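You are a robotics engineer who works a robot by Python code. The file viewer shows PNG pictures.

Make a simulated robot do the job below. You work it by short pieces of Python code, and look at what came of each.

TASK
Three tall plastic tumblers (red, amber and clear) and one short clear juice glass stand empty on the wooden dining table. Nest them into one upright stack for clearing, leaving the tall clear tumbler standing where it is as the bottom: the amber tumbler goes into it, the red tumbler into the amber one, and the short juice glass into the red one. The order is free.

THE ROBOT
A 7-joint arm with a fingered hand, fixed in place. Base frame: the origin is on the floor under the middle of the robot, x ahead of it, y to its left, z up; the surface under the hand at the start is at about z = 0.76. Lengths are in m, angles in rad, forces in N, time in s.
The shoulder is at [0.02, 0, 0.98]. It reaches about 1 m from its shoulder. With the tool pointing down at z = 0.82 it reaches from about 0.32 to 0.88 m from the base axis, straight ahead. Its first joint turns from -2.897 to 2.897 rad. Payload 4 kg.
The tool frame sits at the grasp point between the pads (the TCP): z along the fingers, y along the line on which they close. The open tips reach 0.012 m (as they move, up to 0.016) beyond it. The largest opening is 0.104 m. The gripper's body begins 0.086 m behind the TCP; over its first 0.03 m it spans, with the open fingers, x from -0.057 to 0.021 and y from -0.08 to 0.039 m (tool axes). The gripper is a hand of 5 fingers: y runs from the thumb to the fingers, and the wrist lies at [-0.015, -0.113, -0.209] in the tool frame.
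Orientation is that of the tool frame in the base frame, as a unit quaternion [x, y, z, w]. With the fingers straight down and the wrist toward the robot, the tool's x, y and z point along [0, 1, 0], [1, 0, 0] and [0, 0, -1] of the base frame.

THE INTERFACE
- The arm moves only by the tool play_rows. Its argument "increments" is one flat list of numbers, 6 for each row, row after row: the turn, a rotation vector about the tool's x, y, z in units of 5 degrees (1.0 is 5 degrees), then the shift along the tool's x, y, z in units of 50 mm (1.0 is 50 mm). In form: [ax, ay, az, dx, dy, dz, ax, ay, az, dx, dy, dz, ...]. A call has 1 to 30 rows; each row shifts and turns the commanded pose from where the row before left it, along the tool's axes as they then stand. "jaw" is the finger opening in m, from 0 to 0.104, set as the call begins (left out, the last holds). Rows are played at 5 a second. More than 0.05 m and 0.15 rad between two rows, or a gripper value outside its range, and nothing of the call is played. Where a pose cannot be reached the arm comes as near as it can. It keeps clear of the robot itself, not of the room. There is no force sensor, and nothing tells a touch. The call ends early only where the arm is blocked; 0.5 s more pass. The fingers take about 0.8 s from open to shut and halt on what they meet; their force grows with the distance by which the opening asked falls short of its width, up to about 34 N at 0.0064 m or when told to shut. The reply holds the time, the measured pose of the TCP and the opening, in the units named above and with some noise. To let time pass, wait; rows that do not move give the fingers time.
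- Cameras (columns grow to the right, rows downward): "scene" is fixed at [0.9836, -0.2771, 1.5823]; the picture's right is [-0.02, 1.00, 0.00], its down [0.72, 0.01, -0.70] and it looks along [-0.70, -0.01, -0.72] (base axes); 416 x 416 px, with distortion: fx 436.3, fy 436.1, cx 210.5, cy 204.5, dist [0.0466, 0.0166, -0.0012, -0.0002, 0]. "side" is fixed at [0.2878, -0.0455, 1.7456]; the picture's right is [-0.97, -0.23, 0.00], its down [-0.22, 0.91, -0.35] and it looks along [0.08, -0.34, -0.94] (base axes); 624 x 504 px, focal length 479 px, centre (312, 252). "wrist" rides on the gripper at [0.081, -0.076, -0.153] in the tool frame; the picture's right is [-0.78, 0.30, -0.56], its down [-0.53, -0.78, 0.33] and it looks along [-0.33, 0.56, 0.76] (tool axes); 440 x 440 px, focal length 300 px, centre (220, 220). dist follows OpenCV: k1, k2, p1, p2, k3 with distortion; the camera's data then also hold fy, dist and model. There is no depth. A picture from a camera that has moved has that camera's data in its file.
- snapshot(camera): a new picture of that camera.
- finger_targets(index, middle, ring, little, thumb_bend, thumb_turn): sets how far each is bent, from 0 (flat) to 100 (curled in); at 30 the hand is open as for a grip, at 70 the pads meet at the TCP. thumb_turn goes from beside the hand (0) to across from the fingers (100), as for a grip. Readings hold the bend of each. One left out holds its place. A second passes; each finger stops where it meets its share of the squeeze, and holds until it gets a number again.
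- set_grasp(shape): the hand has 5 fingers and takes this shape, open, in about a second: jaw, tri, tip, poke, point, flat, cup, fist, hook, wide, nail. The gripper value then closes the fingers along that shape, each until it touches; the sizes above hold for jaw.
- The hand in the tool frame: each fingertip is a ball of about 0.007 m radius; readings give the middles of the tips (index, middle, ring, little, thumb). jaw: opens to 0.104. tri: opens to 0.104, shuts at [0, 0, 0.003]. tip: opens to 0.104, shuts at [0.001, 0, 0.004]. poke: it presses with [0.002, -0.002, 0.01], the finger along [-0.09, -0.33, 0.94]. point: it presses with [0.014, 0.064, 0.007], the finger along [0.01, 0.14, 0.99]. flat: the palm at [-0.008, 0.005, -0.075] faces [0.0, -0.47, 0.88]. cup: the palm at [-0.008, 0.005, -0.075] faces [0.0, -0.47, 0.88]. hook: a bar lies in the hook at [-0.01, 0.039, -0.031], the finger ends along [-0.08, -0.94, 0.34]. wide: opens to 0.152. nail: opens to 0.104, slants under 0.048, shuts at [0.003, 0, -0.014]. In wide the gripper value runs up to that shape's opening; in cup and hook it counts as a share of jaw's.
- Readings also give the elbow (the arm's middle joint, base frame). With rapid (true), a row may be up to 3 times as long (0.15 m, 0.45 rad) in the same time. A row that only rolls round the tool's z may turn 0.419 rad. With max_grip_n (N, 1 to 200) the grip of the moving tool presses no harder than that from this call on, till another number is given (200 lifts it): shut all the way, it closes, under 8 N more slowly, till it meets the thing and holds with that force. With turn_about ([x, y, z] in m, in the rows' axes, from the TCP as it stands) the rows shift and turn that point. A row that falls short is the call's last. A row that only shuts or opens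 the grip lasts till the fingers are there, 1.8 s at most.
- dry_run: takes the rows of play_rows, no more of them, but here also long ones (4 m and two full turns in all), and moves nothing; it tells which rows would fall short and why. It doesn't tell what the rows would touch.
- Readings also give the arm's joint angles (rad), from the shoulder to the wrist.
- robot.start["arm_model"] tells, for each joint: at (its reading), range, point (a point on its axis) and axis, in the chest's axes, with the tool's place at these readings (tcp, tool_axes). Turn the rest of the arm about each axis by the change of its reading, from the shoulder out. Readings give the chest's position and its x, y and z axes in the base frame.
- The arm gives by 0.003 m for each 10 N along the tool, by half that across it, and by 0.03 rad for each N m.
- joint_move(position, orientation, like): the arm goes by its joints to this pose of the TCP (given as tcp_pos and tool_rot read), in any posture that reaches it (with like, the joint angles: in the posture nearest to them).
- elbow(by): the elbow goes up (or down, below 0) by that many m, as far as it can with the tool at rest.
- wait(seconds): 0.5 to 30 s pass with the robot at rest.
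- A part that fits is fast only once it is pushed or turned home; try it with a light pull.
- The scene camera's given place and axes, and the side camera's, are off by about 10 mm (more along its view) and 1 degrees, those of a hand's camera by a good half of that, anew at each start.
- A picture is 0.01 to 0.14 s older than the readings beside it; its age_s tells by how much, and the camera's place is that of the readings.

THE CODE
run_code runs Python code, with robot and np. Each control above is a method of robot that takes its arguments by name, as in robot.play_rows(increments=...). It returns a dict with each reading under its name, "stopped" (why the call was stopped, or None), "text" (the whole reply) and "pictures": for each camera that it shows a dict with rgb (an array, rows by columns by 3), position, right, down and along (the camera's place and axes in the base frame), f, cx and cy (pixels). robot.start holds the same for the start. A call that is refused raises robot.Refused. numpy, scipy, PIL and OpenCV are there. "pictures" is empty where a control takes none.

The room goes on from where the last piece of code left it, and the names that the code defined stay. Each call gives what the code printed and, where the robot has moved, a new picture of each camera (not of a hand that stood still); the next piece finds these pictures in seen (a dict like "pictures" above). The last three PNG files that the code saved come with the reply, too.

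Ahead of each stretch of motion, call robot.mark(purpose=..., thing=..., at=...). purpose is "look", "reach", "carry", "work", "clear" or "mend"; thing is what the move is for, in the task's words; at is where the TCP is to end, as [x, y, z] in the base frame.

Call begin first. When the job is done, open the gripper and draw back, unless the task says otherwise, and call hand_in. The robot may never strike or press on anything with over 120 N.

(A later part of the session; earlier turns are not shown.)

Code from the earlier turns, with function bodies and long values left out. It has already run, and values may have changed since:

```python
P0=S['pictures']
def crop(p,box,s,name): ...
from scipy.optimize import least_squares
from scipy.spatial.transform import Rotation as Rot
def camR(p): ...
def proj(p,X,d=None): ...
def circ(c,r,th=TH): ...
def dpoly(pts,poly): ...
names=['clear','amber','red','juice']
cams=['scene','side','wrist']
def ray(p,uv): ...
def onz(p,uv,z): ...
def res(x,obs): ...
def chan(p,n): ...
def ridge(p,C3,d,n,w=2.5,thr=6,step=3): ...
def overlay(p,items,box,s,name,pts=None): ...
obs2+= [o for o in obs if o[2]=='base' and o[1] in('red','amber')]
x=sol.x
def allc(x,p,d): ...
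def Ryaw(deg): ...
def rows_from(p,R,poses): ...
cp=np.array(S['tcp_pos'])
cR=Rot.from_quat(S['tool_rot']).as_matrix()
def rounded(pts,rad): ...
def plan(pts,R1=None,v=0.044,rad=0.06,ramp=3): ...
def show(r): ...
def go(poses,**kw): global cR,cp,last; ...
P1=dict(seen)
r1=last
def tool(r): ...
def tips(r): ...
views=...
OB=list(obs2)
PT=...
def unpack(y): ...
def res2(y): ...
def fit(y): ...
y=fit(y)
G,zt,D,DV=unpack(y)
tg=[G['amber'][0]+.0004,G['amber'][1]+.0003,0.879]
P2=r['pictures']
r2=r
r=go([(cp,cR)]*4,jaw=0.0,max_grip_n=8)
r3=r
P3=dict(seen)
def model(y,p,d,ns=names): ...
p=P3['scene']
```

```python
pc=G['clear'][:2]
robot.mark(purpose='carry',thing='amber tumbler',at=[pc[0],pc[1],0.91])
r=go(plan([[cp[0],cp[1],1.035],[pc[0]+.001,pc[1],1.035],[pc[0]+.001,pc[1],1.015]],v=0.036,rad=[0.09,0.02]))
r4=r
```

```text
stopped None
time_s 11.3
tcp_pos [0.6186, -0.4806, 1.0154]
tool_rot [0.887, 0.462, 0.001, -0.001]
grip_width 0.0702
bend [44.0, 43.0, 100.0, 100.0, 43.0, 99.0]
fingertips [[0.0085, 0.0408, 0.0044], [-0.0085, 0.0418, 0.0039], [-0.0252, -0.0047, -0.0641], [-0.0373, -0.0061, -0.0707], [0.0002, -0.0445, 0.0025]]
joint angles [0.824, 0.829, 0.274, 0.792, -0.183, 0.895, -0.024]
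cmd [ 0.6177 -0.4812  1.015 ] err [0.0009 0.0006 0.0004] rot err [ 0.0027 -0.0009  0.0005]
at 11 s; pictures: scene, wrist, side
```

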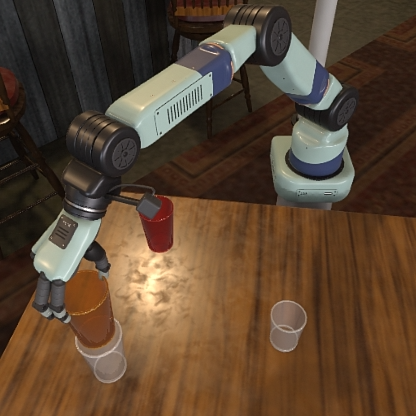

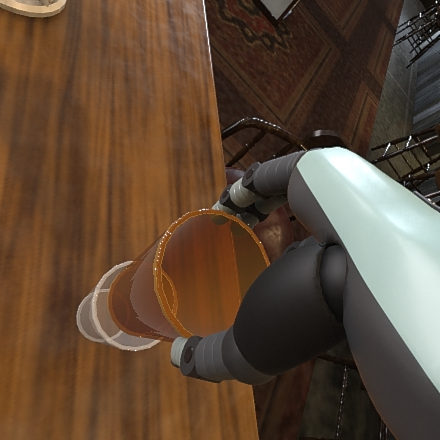

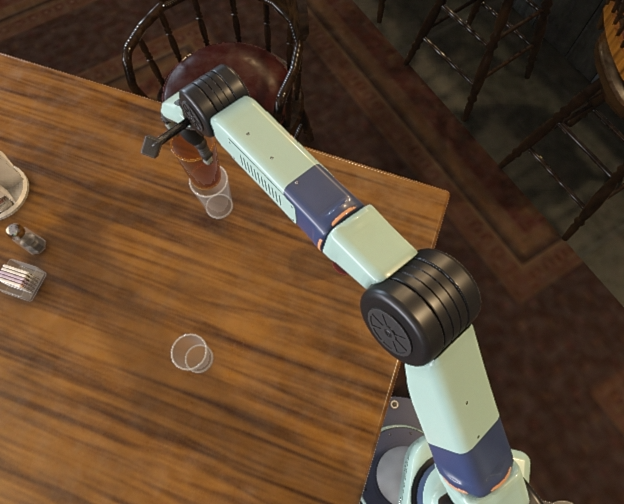

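```python
P4=dict(seen)
def held(n,rg,r):
    g=G[n]; p0,R0=tool(rg); p,R=tool(r)
    return [(C-p0)@R0@R.T+p for C in(circ([g[0],g[1],zt+g[2]],g[3]),circ([g[0],g[1],zt+.001],g[4]))]
H=held('amber',r3,r4); print(H[0][:-1].mean(0),H[1][:-1].mean(0),G['clear'])
p=P4['wrist']; overlay(p,model(y,p,D['wrist'],['clear'])+[proj(p,C,D['wrist']) for C in H],(65,195,285,375),5,'a.png')
p=P4['scene']; overlay(p,model(y,p,D['scene'],['clear'])+[proj(p,C,D['scene']) for C in H],(40,260,150,390),8,'b.png')
p=P4['side']; overlay(p,model(y,p,D['side'],['clear'])+[proj(p,C,D['side']) for C in H],(155,120,255,230),8,'c.png')
```

```text
[ 0.6162 -0.4816  1.0212] [ 0.6165 -0.4817  0.9017] [ 0.6167 -0.4812  0.1205  0.0386  0.0301]
at 11 s; pictures: a.png, b.png, c.png
```

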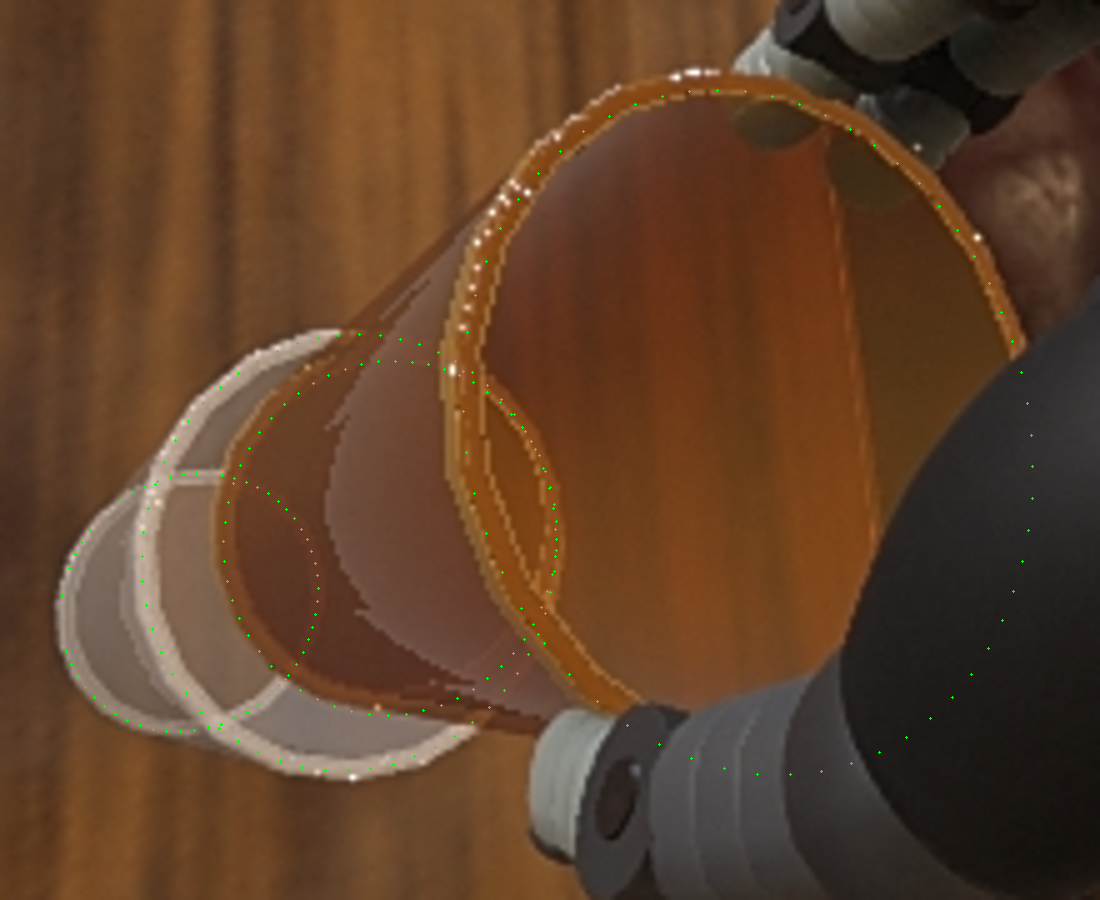

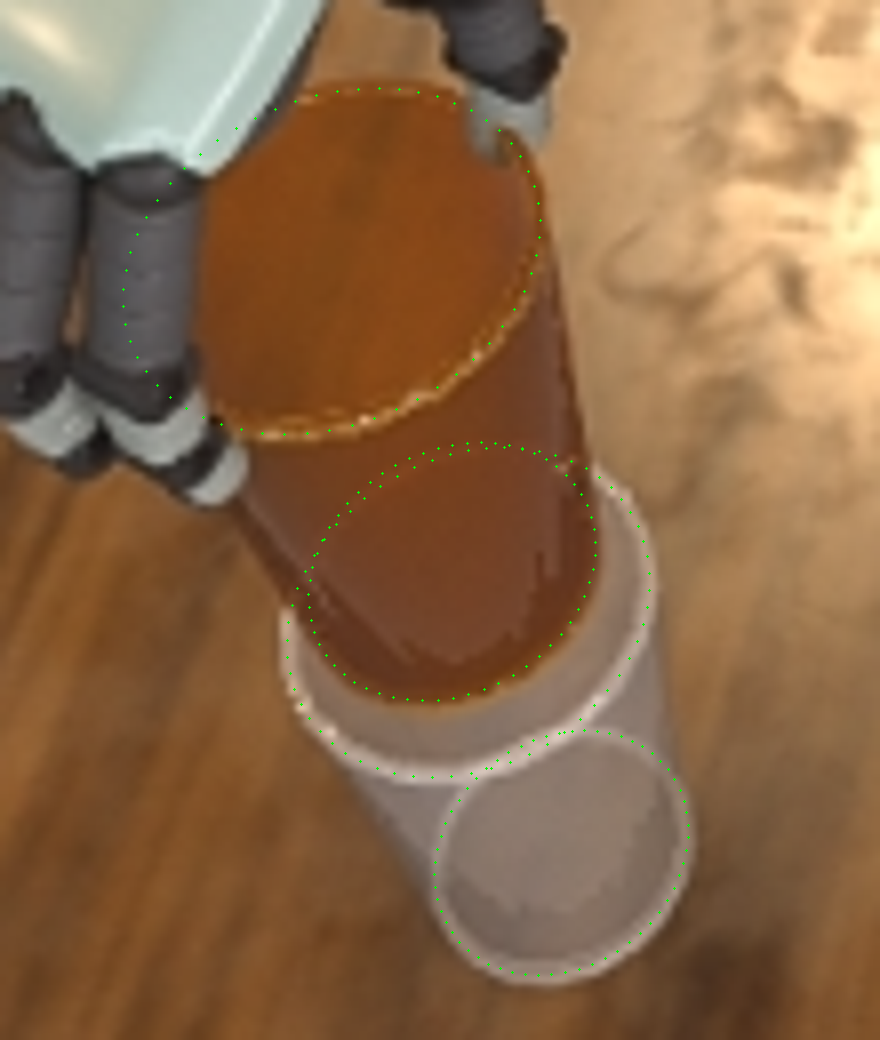

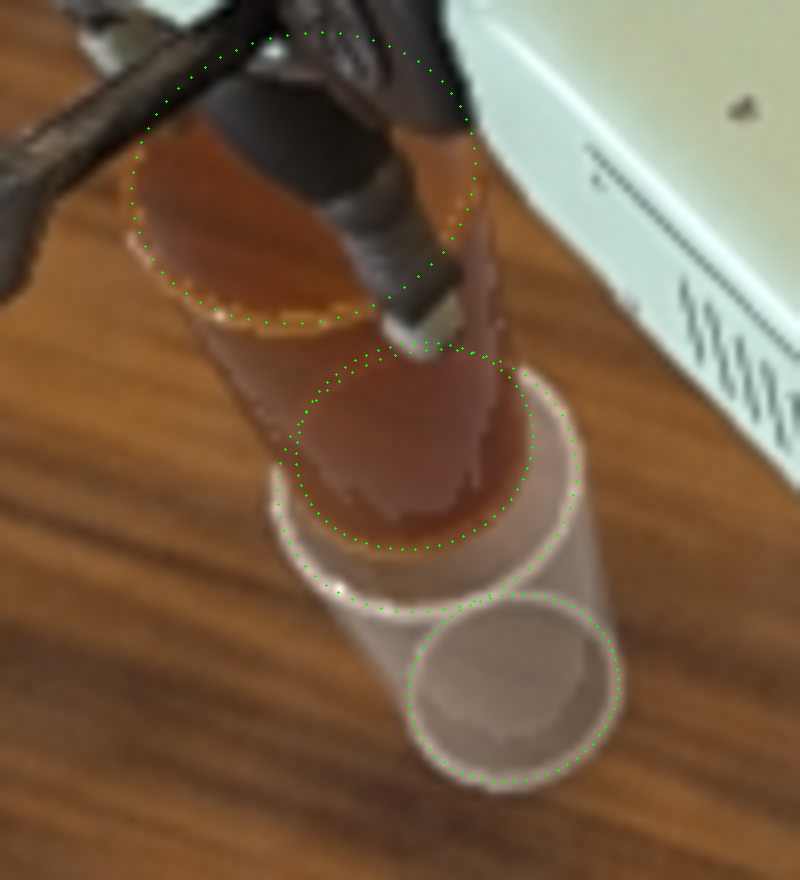

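```python
def down(zs,xy=None):
    xy0=cp[:2].copy(); xy=xy0 if xy is None else np.array(xy)
    return [(np.r_[xy0+(xy-xy0)*min(1,(i+1)/2),z],cR) for i,z in enumerate(zs)]
r=go(down([1.005,0.988,0.970,0.953,0.940,0.930,0.923,0.918]))
r5=r
def pics(r,rg,n,ns,extra=[]):
    H=held(n,rg,r) if n else []
    H=H+extra
    for c,box,s,f in(('wrist',(85,180,305,390),5,'a.png'),('scene',(30,250,150,390),7,'b.png'),('side',(155,120,255,230),8,'c.png')):
        p=robot.snapshot(camera=c)['pictures'][c]; PP[c]=p
        overlay(p,model(y,p,D[c],ns)+[proj(p,C,D[c]) for C in H],box,s,f)
    if n: print(H[0][:-1].mean(0),H[1][:-1].mean(0))
PP={}
pics(r5,r3,'amber',['clear'])
```

```text
stopped None
time_s 13.5
tcp_pos [0.6196, -0.4802, 0.9206]
tool_rot [0.887, 0.462, 0.002, 0.001]
grip_width 0.0643
bend [46.0, 45.0, 100.0, 100.0, 45.0, 99.0]
fingertips [[0.0092, 0.0383, 0.0032], [-0.0084, 0.0391, 0.0044], [-0.0252, -0.0047, -0.0641], [-0.0373, -0.0061, -0.0707], [-0.0003, -0.0401, 0.003]]
joint angles [0.829, 0.874, 0.25, 0.967, -0.185, 0.672, -0.014]
cmd [ 0.6177 -0.4812  0.918 ] err [0.0019 0.001  0.0026] rot err [ 0.0001 -0.0045  0.0005]
[ 0.6172 -0.4812  0.9264] [ 0.618  -0.4816  0.8069]
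at 14 s; pictures: scene, wrist, side, a.png, b.png, c.png
```

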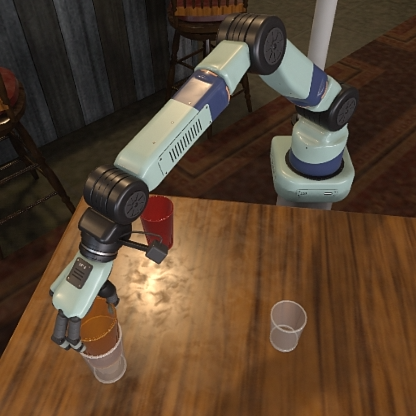

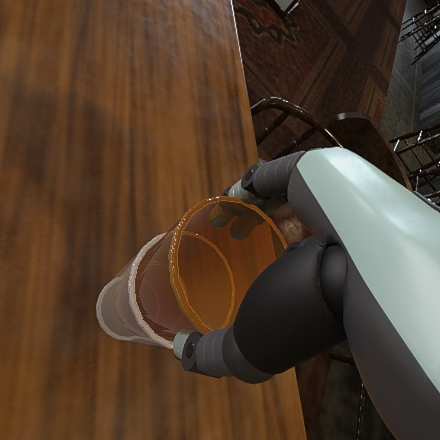

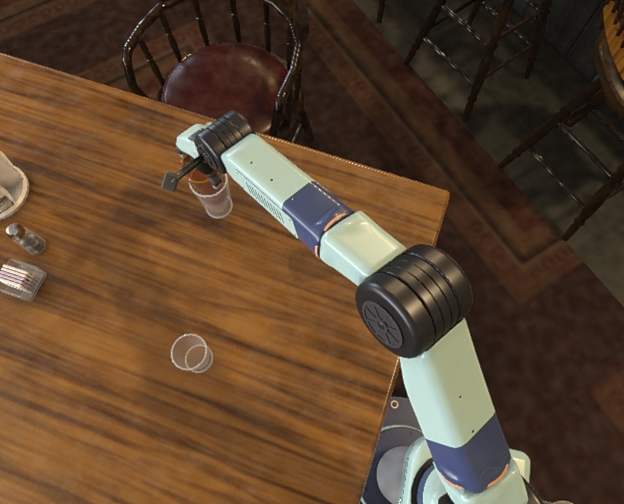

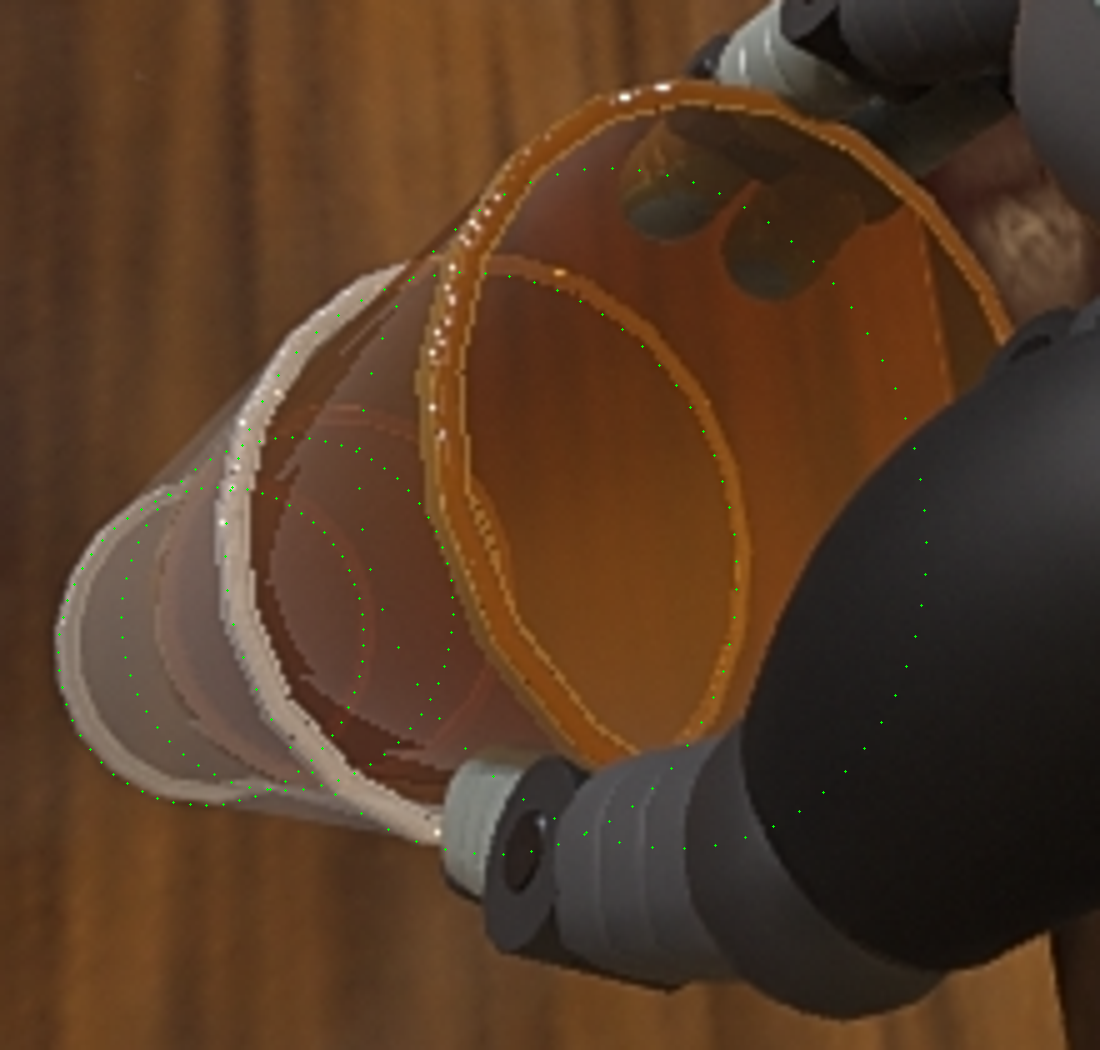

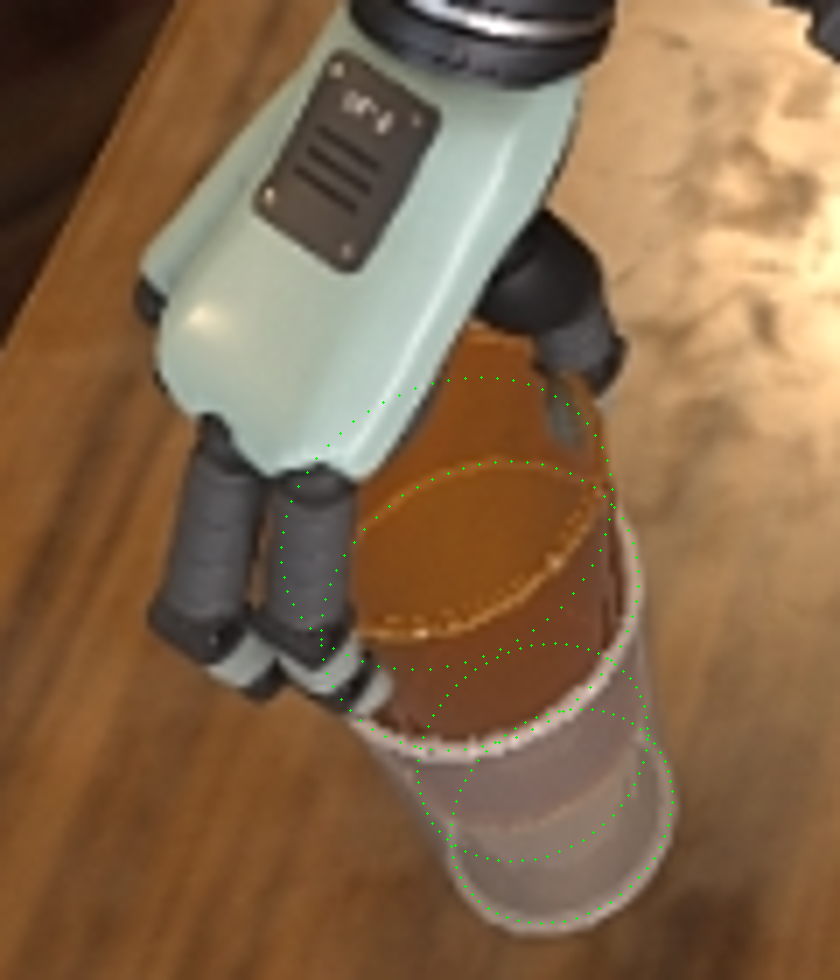

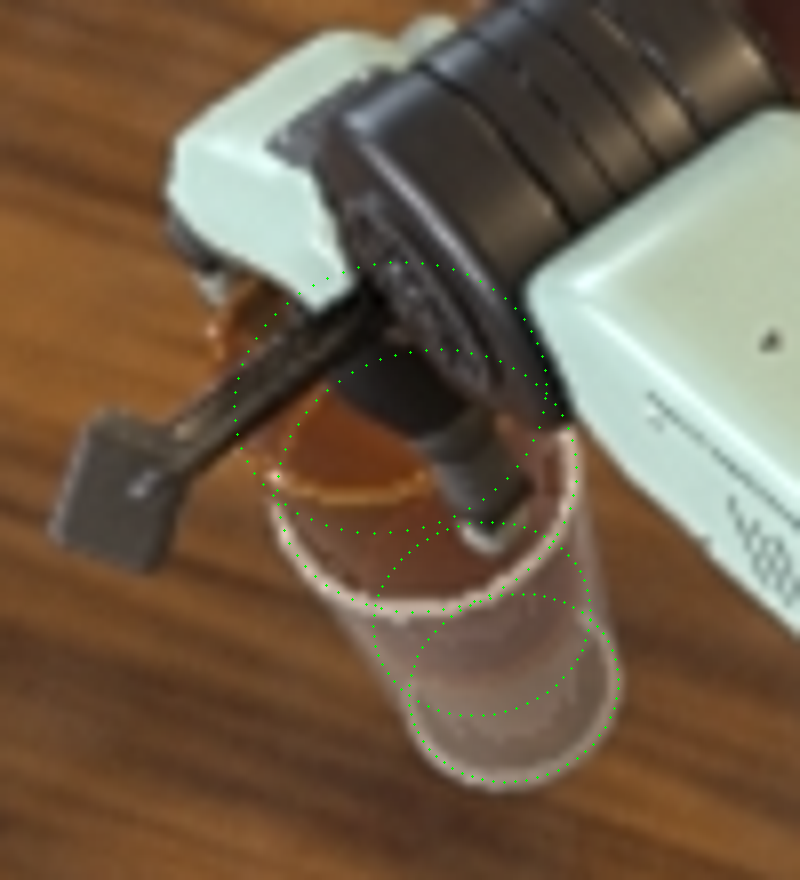

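```python
def cupC(q,n,w):
    g=G[n]; R=Rot.from_rotvec([q[3],q[4],0]).as_matrix()
    return circ([0,0,g[2] if w=='rim' else .001],g[3] if w=='rim' else g[4])@R.T+q[:3]
def fitcup(n,q0,ob,tilt=0.1):
    def f(q): return np.concatenate([dpoly(pts,proj(p,cupC(q,n,w),D[c]))/(.6*max(1,np.sqrt(len(pts)/10))) for p,c,w,pts in ob]+[q[3:]/tilt])
    s=least_squares(f,q0,x_scale=.01,loss='soft_l1',f_scale=2)
    q=s.x; print(n,'base',q[:3],'rim',cupC(q,n,'rim')[:-1].mean(0),'tilt deg',np.degrees(q[3:]),'rms',np.sqrt(np.mean(s.fun**2)),'sd',np.sqrt(np.diag(np.linalg.inv(s.jac.T@s.jac)))); return q
W=lambda pts:np.array([85,180])+np.array(pts)/5
Sc=lambda pts:np.array([30,250])+np.array(pts)/7
Sd=lambda pts:np.array([155,120])+np.array(pts)/8
qa=fitcup('amber',np.array([.617,-.481,.82,0,0]),[
 (PP['wrist'],'wrist','rim',W([(700,94),(600,113),(520,175),(465,270),(445,400),(458,510),(510,630),(590,742),(830,135),(930,215),(1000,325)])),
 (PP['wrist'],'wrist','base',W([(340,413),(410,428),(165,600),(185,690),(260,765),(500,560),(485,680)])),
 (PP['scene'],'scene','rim',Sc([(420,632),(490,612),(555,563),(600,490),(480,332),(370,632)])),
 (PP['scene'],'scene','base',Sc([(490,828),(560,815),(620,775)])),
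 (PP['side'],'side','rim',Sd([(350,500),(275,478),(420,480),(215,340)]))])
qc=fitcup('clear',np.array([.617,-.481,.765,0,0]),[
 (PP['wrist'],'wrist','rim',W([(390,275),(300,340),(245,430),(233,540),(255,660),(330,772),(430,830),(500,264),(620,305),(700,400),(740,550),(722,700)])),
 (PP['wrist'],'wrist','base',W([(170,493),(100,545),(66,640),(95,735),(190,793),(250,792)])),
 (PP['scene'],'scene','rim',Sc([(450,752),(520,738),(590,690),(637,590),(380,738)])),
 (PP['scene'],'scene','base',Sc([(545,928),(670,810),(455,850),(630,895)])),
 (PP['side'],'side','rim',Sd([(400,608),(285,530),(520,565),(572,470)]))])
```

```text
amber base [ 0.6184 -0.4821  0.826 ] rim [ 0.6188 -0.4814  0.9465] tilt deg [-0.3443  0.1594] rms 0.9265696835173463 sd [0.0003 0.0003 0.0004 0.0024 0.0029]
clear base [ 0.618  -0.4822  0.7664] rim [ 0.6181 -0.4815  0.8869] tilt deg [-0.3105  0.0665] rms 0.8256835754142511 sd [0.0003 0.0004 0.0006 0.0031 0.003 ]
at 14 s; pictures: none, as the robot has not moved
```

```python
robot.mark(purpose='clear',thing='amber tumbler',at=[cp[0],cp[1],0.99])
r=go([(cp,cR)]*2,jaw=0.104); r6=r
pics(r6,None,None,['clear'],extra=[cupC(qa,'amber','rim'),cupC(qa,'amber','base')])
```

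```text
stopped None
time_s 15.4
tcp_pos [0.6196, -0.4806, 0.9167]
tool_rot [0.887, 0.462, 0.0, -0.001]
grip_width 0.1025
bend [30.0, 30.0, 94.0, 97.0, 30.0, 97.0]
fingertips [[0.0084, 0.0586, 0.0025], [-0.0096, 0.0585, 0.0041], [-0.0255, -0.0078, -0.0533], [-0.0374, -0.0081, -0.0616], [0.0008, -0.06, 0.0027]]
joint angles [0.827, 0.876, 0.248, 0.969, -0.187, 0.672, -0.012]
cmd [ 0.6177 -0.4812  0.918 ] err [ 0.0019  0.0006 -0.0013] rot err [0.0018 0.0009 0.0005]
at 15 s; pictures: scene, wrist, side, a.png, b.png, c.png
```

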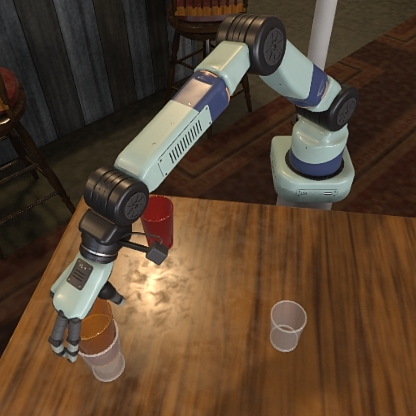

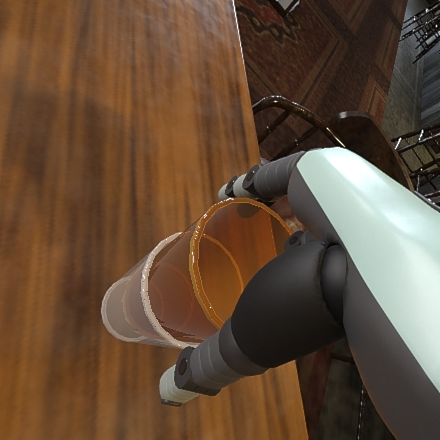

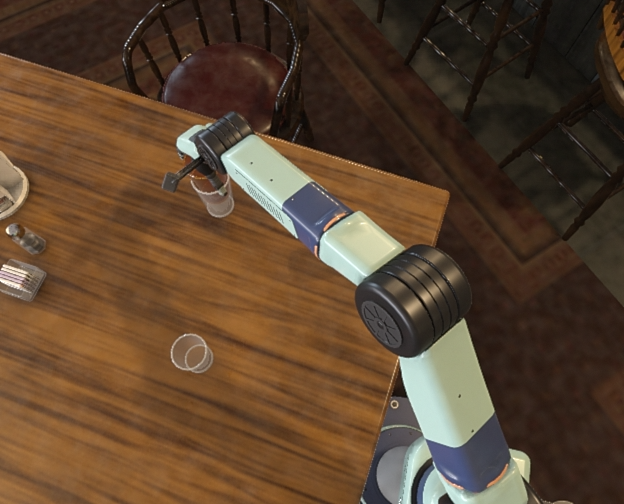

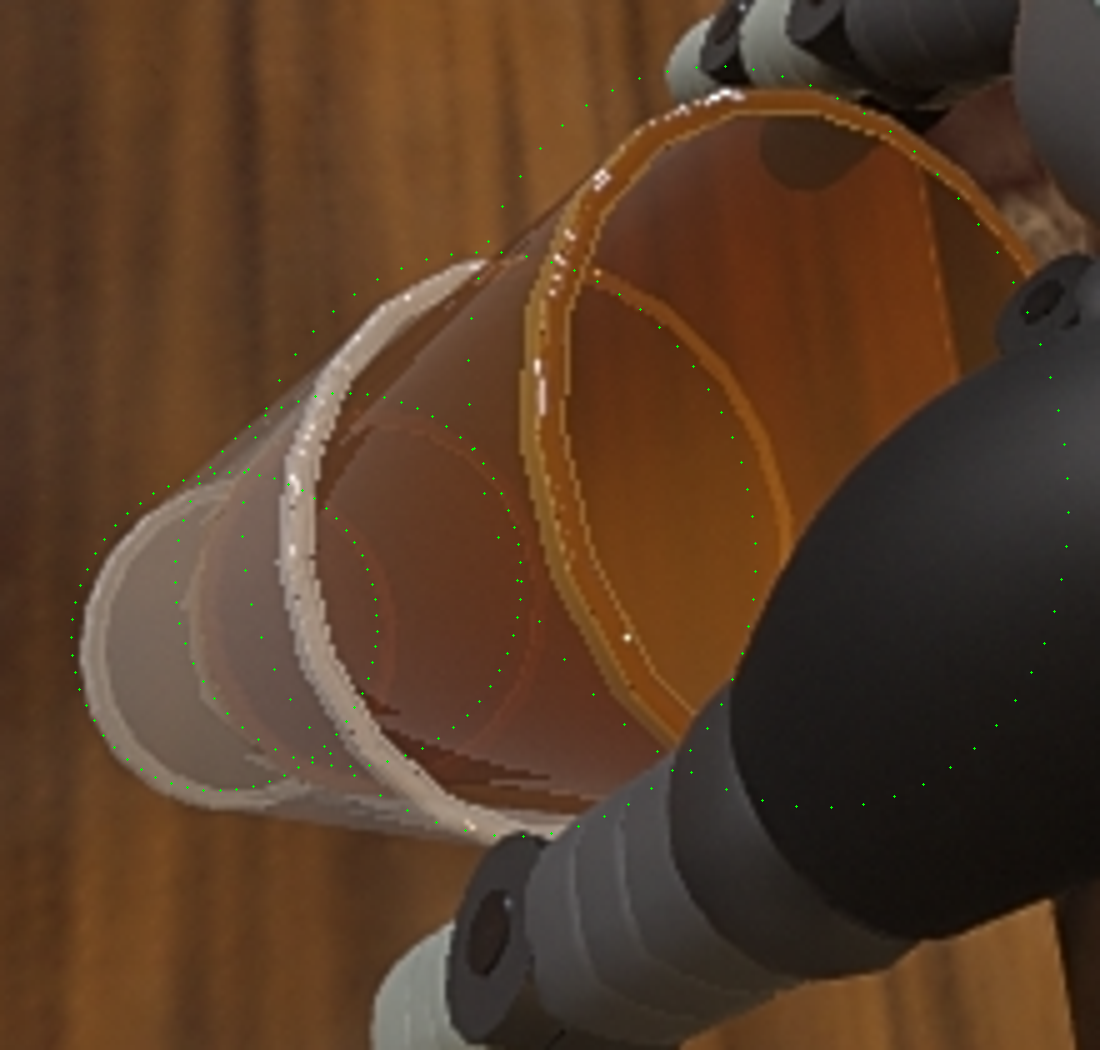

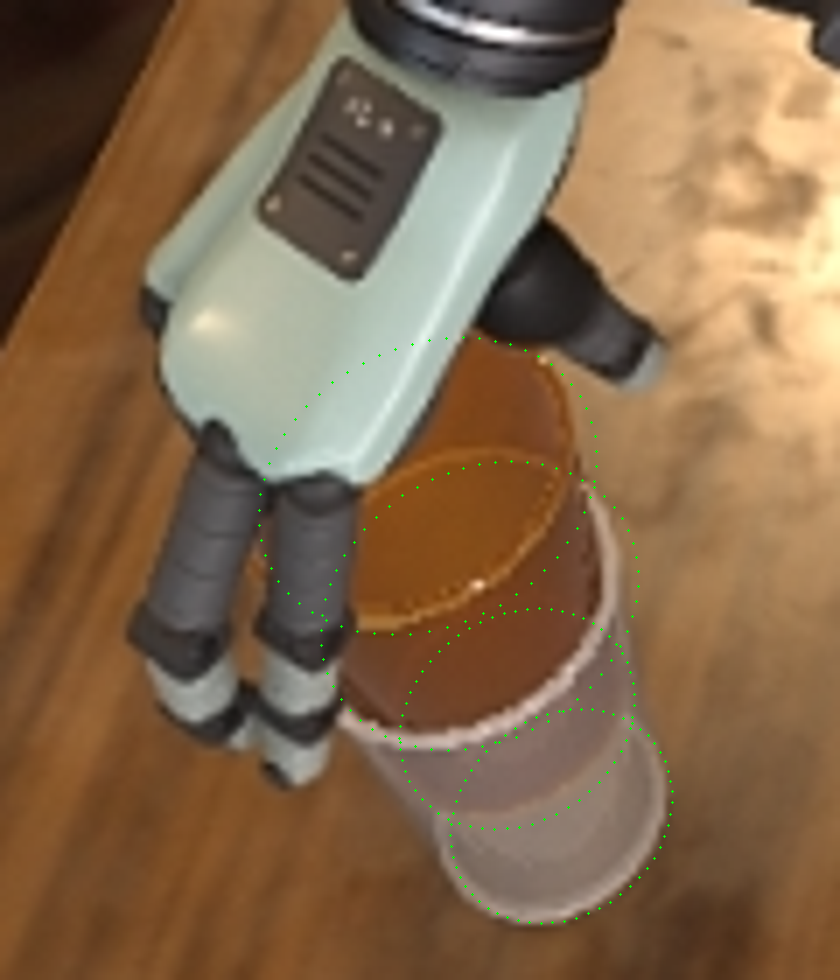

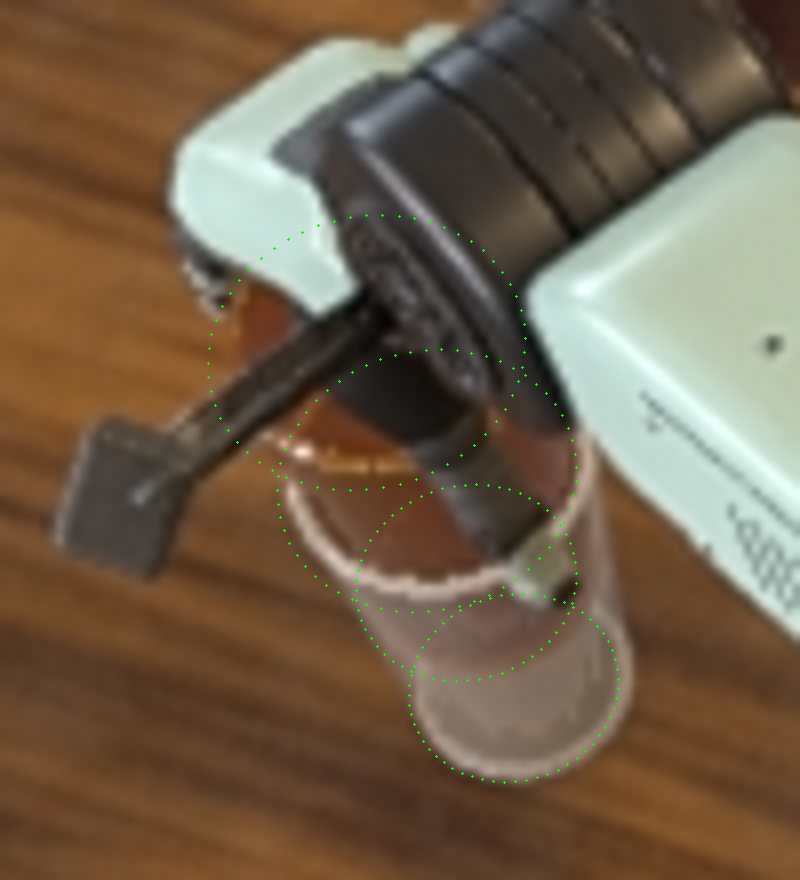

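```python
P6=dict(PP)
qa2=fitcup('amber',qa,[
 (PP['wrist'],'wrist','rim',W([(780,102),(680,120),(600,185),(555,290),(545,420),(565,550),(620,665),(680,728),(880,128),(965,190),(1025,265)])),
 (PP['wrist'],'wrist','base',W([(400,422),(205,610),(230,700),(300,772),(535,590),(515,690),(490,475)])),
 (PP['scene'],'scene','rim',Sc([(380,625),(478,586),(545,520),(570,440),(543,358),(470,330)])),
 (PP['scene'],'scene','base',Sc([(480,818),(550,800),(605,755)])),
 (PP['side'],'side','rim',Sd([(370,467),(303,451),(235,330)]))])
qc2=fitcup('clear',qc,[
 (PP['wrist'],'wrist','rim',W([(470,268),(380,320),(315,410),(295,540),(320,670),(390,770),(470,826),(600,280),(700,350),(770,460),(785,530)])),
 (PP['wrist'],'wrist','base',W([(200,492),(125,545),(92,640),(120,740),(215,800),(280,793)])),
 (PP['scene'],'scene','rim',Sc([(430,741),(500,722),(570,668),(612,570),(360,725),(590,492)])),
 (PP['scene'],'scene','base',Sc([(540,918),(663,800),(445,850),(625,885)])),
 (PP['side'],'side','rim',Sd([(420,588),(295,500),(340,565),(588,460)])),
 (PP['side'],'side','base',Sd([(515,775),(630,680),(415,700)]))])
import time; time.sleep(1)
o=robot.snapshot(camera='wrist'); p=o['pictures']['wrist']; print(o['time_s'],o['bend'],o['tcp_pos'])
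overlay(p,[proj(p,cupC(q,n,w),D['wrist']) for q,n in((qa2,'amber'),(qc2,'clear')) for w in('rim','base')],(95,170,335,400),4,'a.png')
```

```text
amber base [ 0.6145 -0.4854  0.8256] rim [ 0.6152 -0.4881  0.9461] tilt deg [1.3107 0.3434] rms 0.8185257290327375 sd [0.0003 0.0004 0.0004 0.0024 0.0033]
clear base [ 0.6143 -0.4839  0.7655] rim [ 0.6145 -0.4866  0.886 ] tilt deg [1.3065 0.0804] rms 0.6621048753191959 sd [0.0003 0.0004 0.0005 0.0029 0.0028]
Traceback (most recent call last):
  File "code14", line 17, in <module>
    o=robot.snapshot(camera='wrist'); p=o['pictures']['wrist']; print(o['time_s'],o['bend'],o['tcp_pos'])
                                                                      ~^^^^^^^^^^
KeyError: 'time_s'
at 15 s; pictures: none, as the robot has not moved
```

```python
print(o.keys(),o['text'])
def ov2(cups,wb=(95,170,335,400),ws=4):
    for c,box,s,f in(('wrist',wb,ws,'a.png'),('scene',(20,220,150,390),6,'b.png'),('side',(145,100,255,230),7,'c.png')):
        p=robot.snapshot(camera=c)['pictures'][c]; PP[c]=p
        overlay(p,[proj(p,cupC(q,n,w),D[c]) for q,n in cups for w in('rim','base')],box,s,f)
ov2(((qa2,'amber'),(qc2,'clear')))
print(np.abs(PP['wrist']['rgb'].astype(int)-P6['wrist']['rgb']).mean())
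```

```text
dict_keys(['stopped', 'text', 'taken', 'pictures']) taken
4.28698002754821
at 15 s; pictures: a.png, b.png, c.png
```

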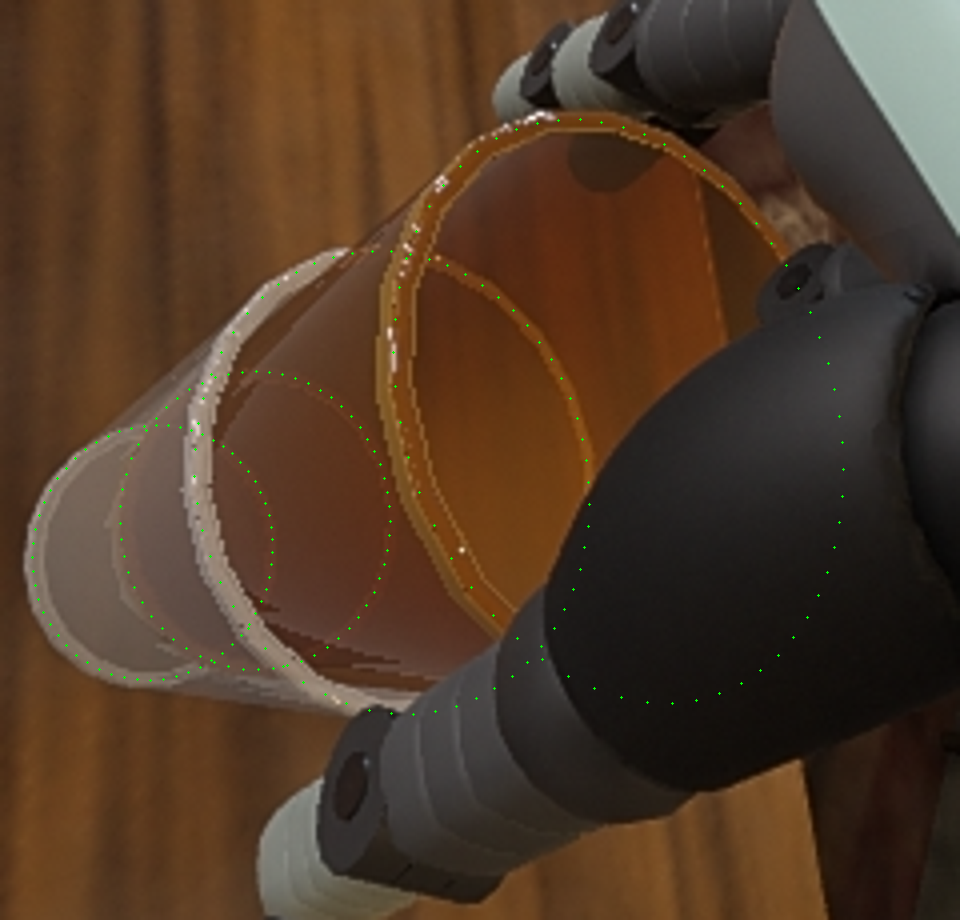

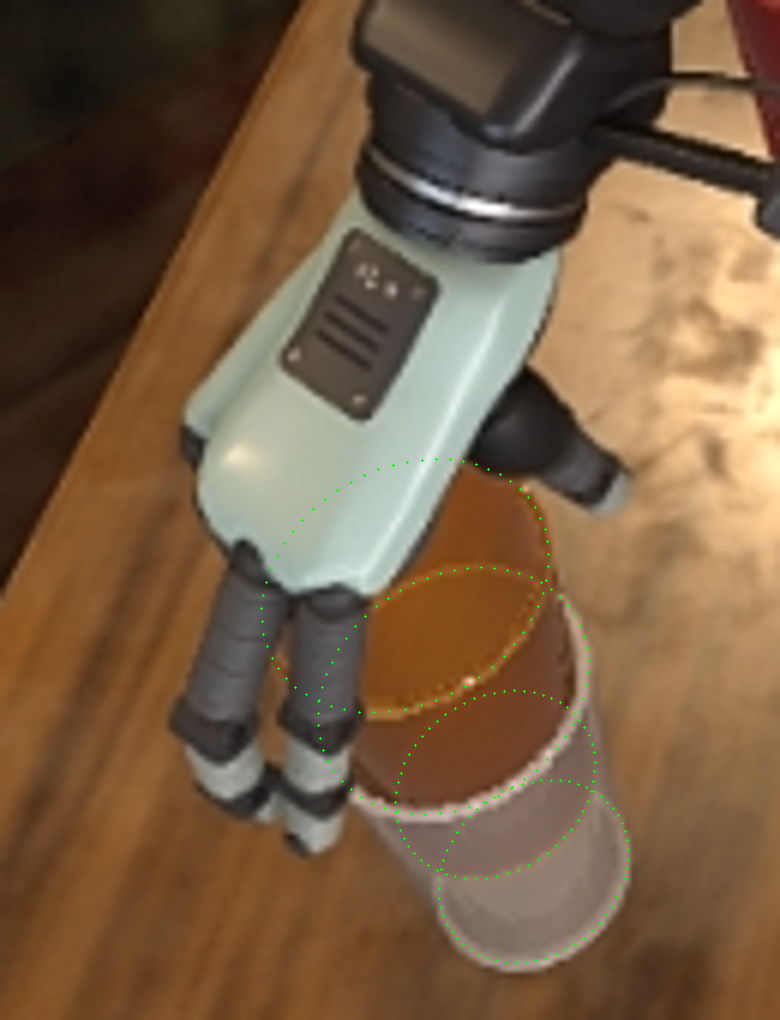

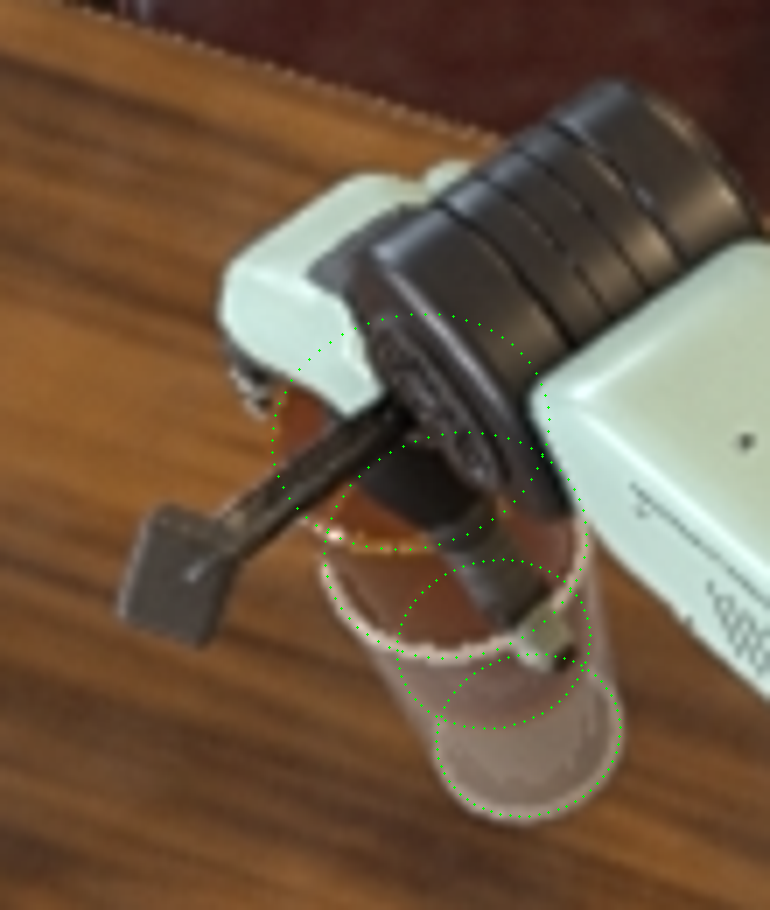

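```python
pr=G['red'][:2]
robot.mark(purpose='clear',thing='amber tumbler',at=[cp[0],cp[1],0.975])
r=go(down([0.921,0.927,0.937,0.951,0.965,0.975]))
robot.mark(purpose='reach',thing='red tumbler',at=[pr[0],pr[1],0.879])
r=go(plan([[cp[0],cp[1],0.995],[pr[0],pr[1],0.985],[pr[0],pr[1],0.935]],rad=[0.02,0.05])); r7=r
```

```text
stopped None
time_s 17.2
tcp_pos [0.6188, -0.4818, 0.975]
tool_rot [0.887, 0.462, 0.0, -0.001]
grip_width 0.1025
bend [30.0, 30.0, 95.0, 96.0, 30.0, 97.0]
fingertips [[0.0084, 0.0586, 0.0025], [-0.0096, 0.0585, 0.0041], [-0.0249, -0.0064, -0.0552], [-0.0374, -0.0081, -0.0616], [0.0008, -0.06, 0.0027]]
joint angles [0.824, 0.84, 0.253, 0.883, -0.171, 0.794, -0.024]
cmd [ 0.6177 -0.4812  0.975 ] err [ 0.0011 -0.0006  0.    ] rot err [0.0018 0.0009 0.0005]
stopped None
time_s 19.8
tcp_pos [0.3052, -0.4134, 0.9347]
tool_rot [0.887, 0.462, 0.001, 0.0]
grip_width 0.1025
bend [30.0, 30.0, 95.0, 96.0, 30.0, 97.0]
fingertips [[0.0084, 0.0586, 0.0025], [-0.0096, 0.0585, 0.0041], [-0.0249, -0.0064, -0.0552], [-0.0374, -0.0081, -0.0616], [0.0008, -0.06, 0.0027]]
joint angles [1.599, 0.265, 0.572, 1.916, 0.33, 0.438, -0.733]
cmd [ 0.3044 -0.4142  0.935 ] err [ 0.0008  0.0008 -0.0003] rot err [ 0.0009 -0.0018  0.0005]
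at 20 s; pictures: scene, wrist, side
```

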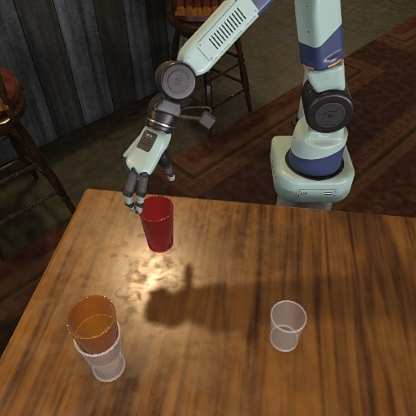

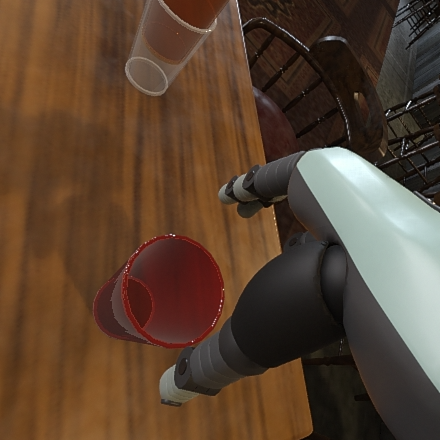

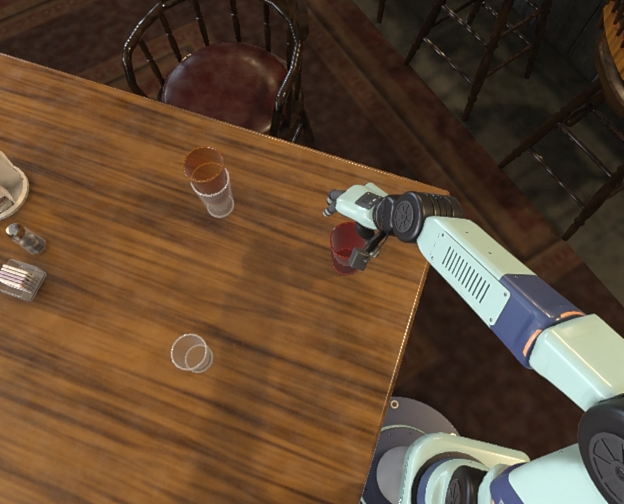

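```python
P7=dict(seen)
qa3=np.array([.6143,-.4832,.825,0,0]); qc3=np.array([.6143,-.4832,.7647,0,0]); qr=np.r_[pr,zt,0,0]
cups=((qa3,'amber'),(qc3,'clear'),(qr,'red'))
def ovP(P,c,cups,box,s,f):
    p=P[c]; overlay(p,[proj(p,cupC(q,n,w),D[c]) for q,n in cups for w in('rim','base')],box,s,f)
ovP(P7,'wrist',cups,(80,0,250,360),4,'a.png'); ovP(P7,'scene',cups,(50,280,140,390),9,'b.png'); ovP(P7,'side',cups,(170,135,250,225),10,'c.png')
```

```text
at 20 s; pictures: a.png, b.png, c.png
```

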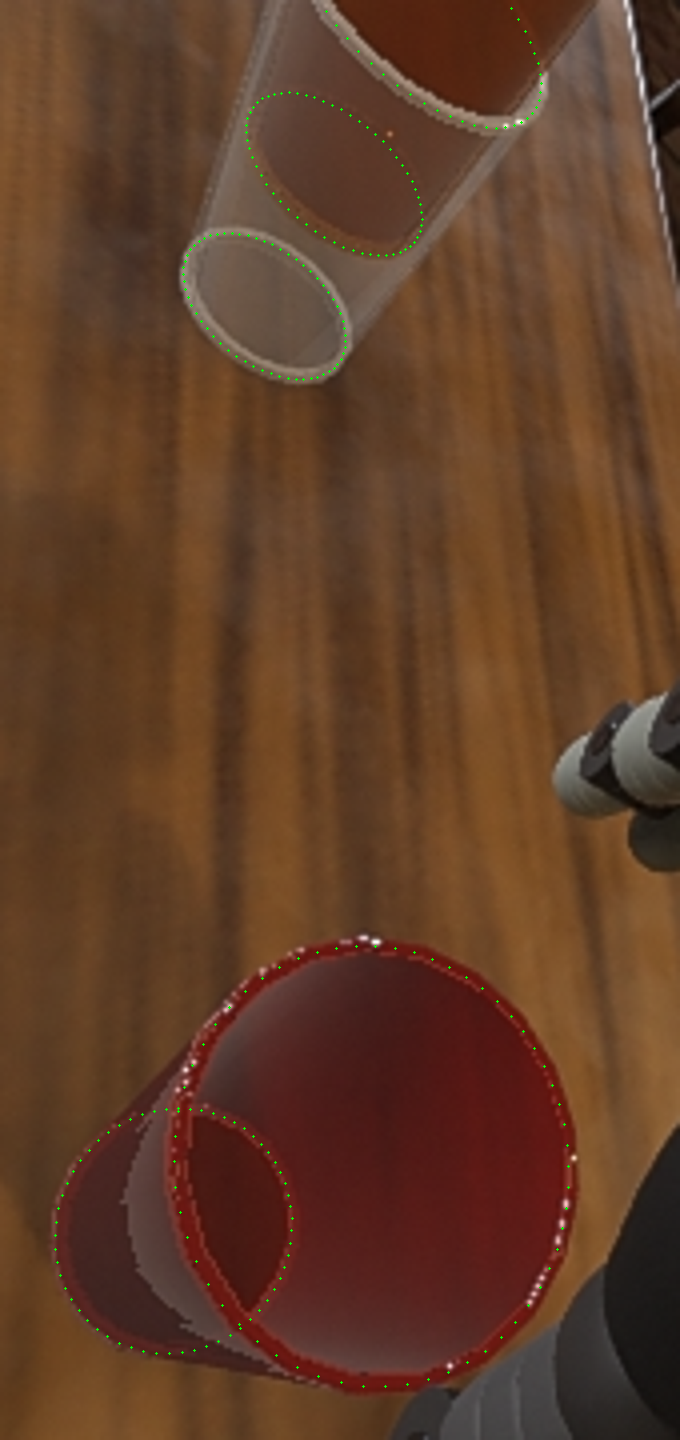

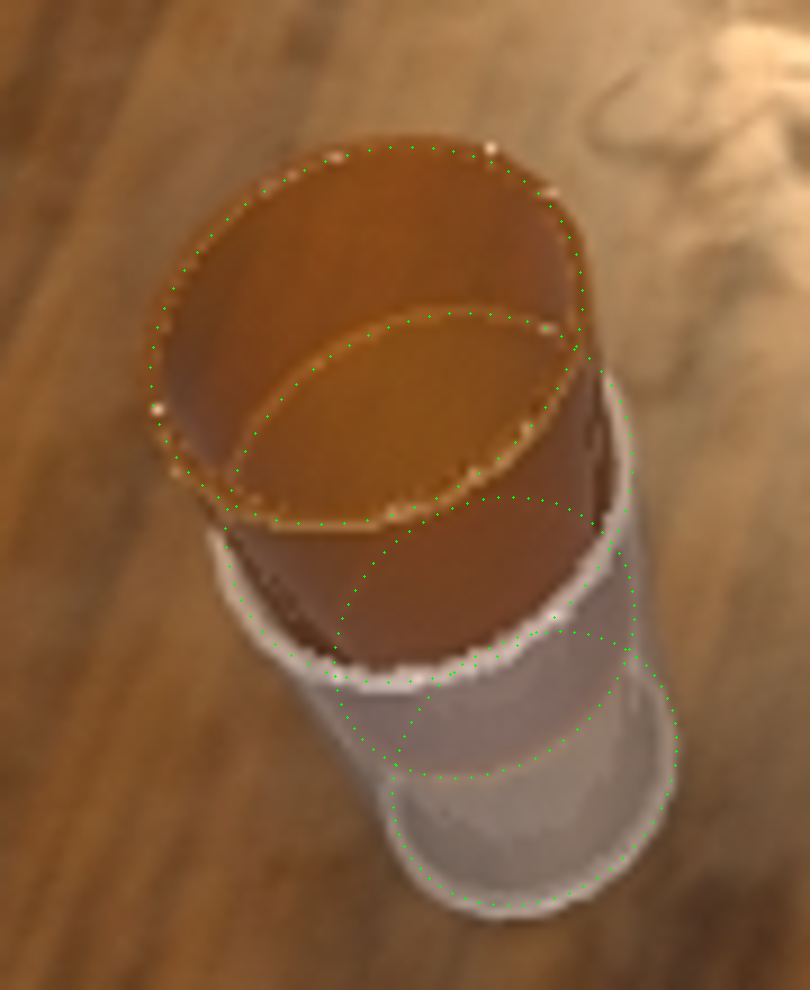

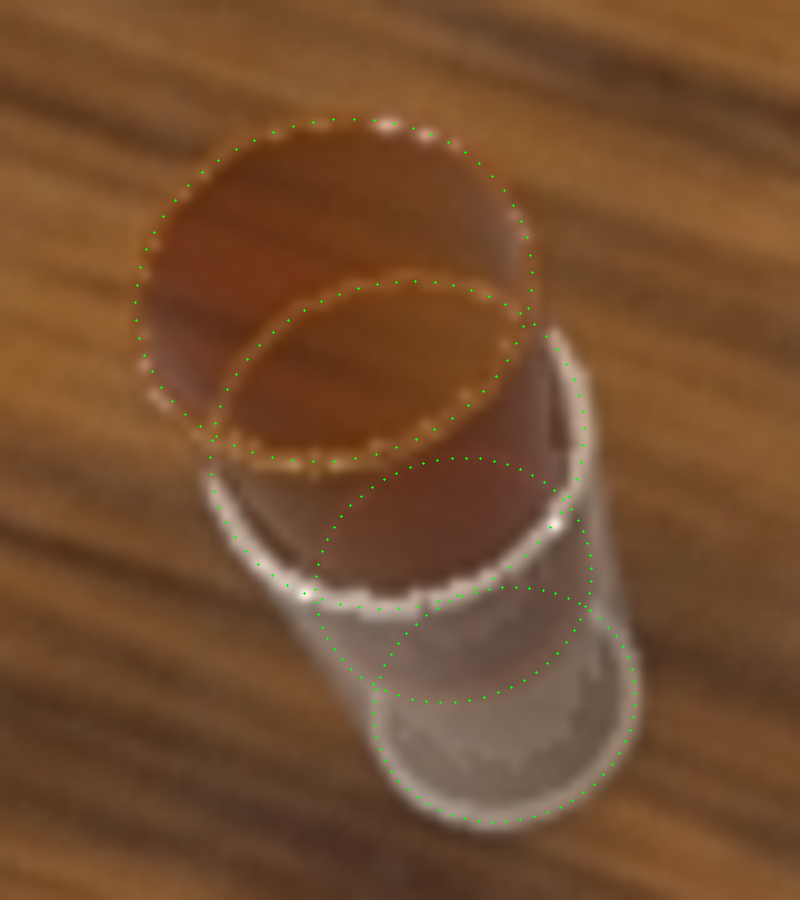

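```python
robot.mark(purpose='reach',thing='red tumbler',at=[pr[0],pr[1],0.879])
r=go(plan([[pr[0]-.0003,pr[1]-.0003,0.879]],v=0.022,ramp=2))
r=go([(cp,cR)]*4,jaw=0.0,max_grip_n=8); r8=r
if 0.066<r['grip_width']<0.078:
    ps_=qa3[:2]
    p8,R8=tool(r8); off=p8[:2]-pr
    tx=ps_+off-np.array([.0012,.0006]); print(off,tx)
    robot.mark(purpose='carry',thing='red tumbler',at=[tx[0],tx[1],1.0])
    r=go(plan([[cp[0],cp[1],1.092],[tx[0],tx[1],1.092],[tx[0],tx[1],1.075]],v=0.042,rad=[0.14,0.017])); r9=r
```

```text
stopped None
time_s 21.1
tcp_pos [0.3044, -0.4147, 0.8797]
tool_rot [0.887, 0.462, 0.001, -0.002]
grip_width 0.1025
bend [30.0, 30.0, 95.0, 96.0, 30.0, 97.0]
fingertips [[0.0084, 0.0586, 0.0025], [-0.0096, 0.0585, 0.0041], [-0.0249, -0.0064, -0.0552], [-0.0374, -0.0081, -0.0616], [0.0008, -0.06, 0.0027]]
joint angles [1.59, 0.374, 0.574, 1.97, 0.33, 0.291, -0.787]
cmd [ 0.3041 -0.4145  0.879 ] err [ 0.0003 -0.0002  0.0007] rot err [0.0045 0.0001 0.0005]
stopped None
time_s 23.4
tcp_pos [0.3044, -0.4149, 0.8798]
tool_rot [0.887, 0.462, 0.0, -0.001]
grip_width 0.0705
bend [43.0, 44.0, 99.0, 100.0, 43.0, 99.0]
fingertips [[0.0082, 0.0409, 0.004], [-0.009, 0.0412, 0.0044], [-0.0246, -0.0072, -0.0614], [-0.0361, -0.0072, -0.067], [-0.0013, -0.0443, 0.003]]
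joint angles [1.59, 0.374, 0.574, 1.97, 0.33, 0.291, -0.787]
cmd [ 0.3041 -0.4145  0.879 ] err [ 0.0003 -0.0004  0.0008] rot err [0.0018 0.0009 0.0005]
[-0.     -0.0007] [ 0.6131 -0.4845]
stopped None
time_s 27.0
tcp_pos [0.6138, -0.4852, 1.0752]
tool_rot [0.887, 0.462, 0.0, -0.001]
grip_width 0.0697
bend [43.0, 44.0, 100.0, 100.0, 43.0, 99.0]
fingertips [[0.0082, 0.0409, 0.004], [-0.009, 0.0412, 0.0044], [-0.0253, -0.0045, -0.0657], [-0.0374, -0.0052, -0.0701], [0.0003, -0.0435, 0.0025]]
joint angles [0.845, 0.841, 0.372, 0.623, -0.264, 1.063, -0.019]
cmd [ 0.6131 -0.4845  1.075 ] err [ 0.0007 -0.0007  0.0002] rot err [0.0018 0.0009 0.0005]
at 27 s; pictures: scene, wrist, side
```

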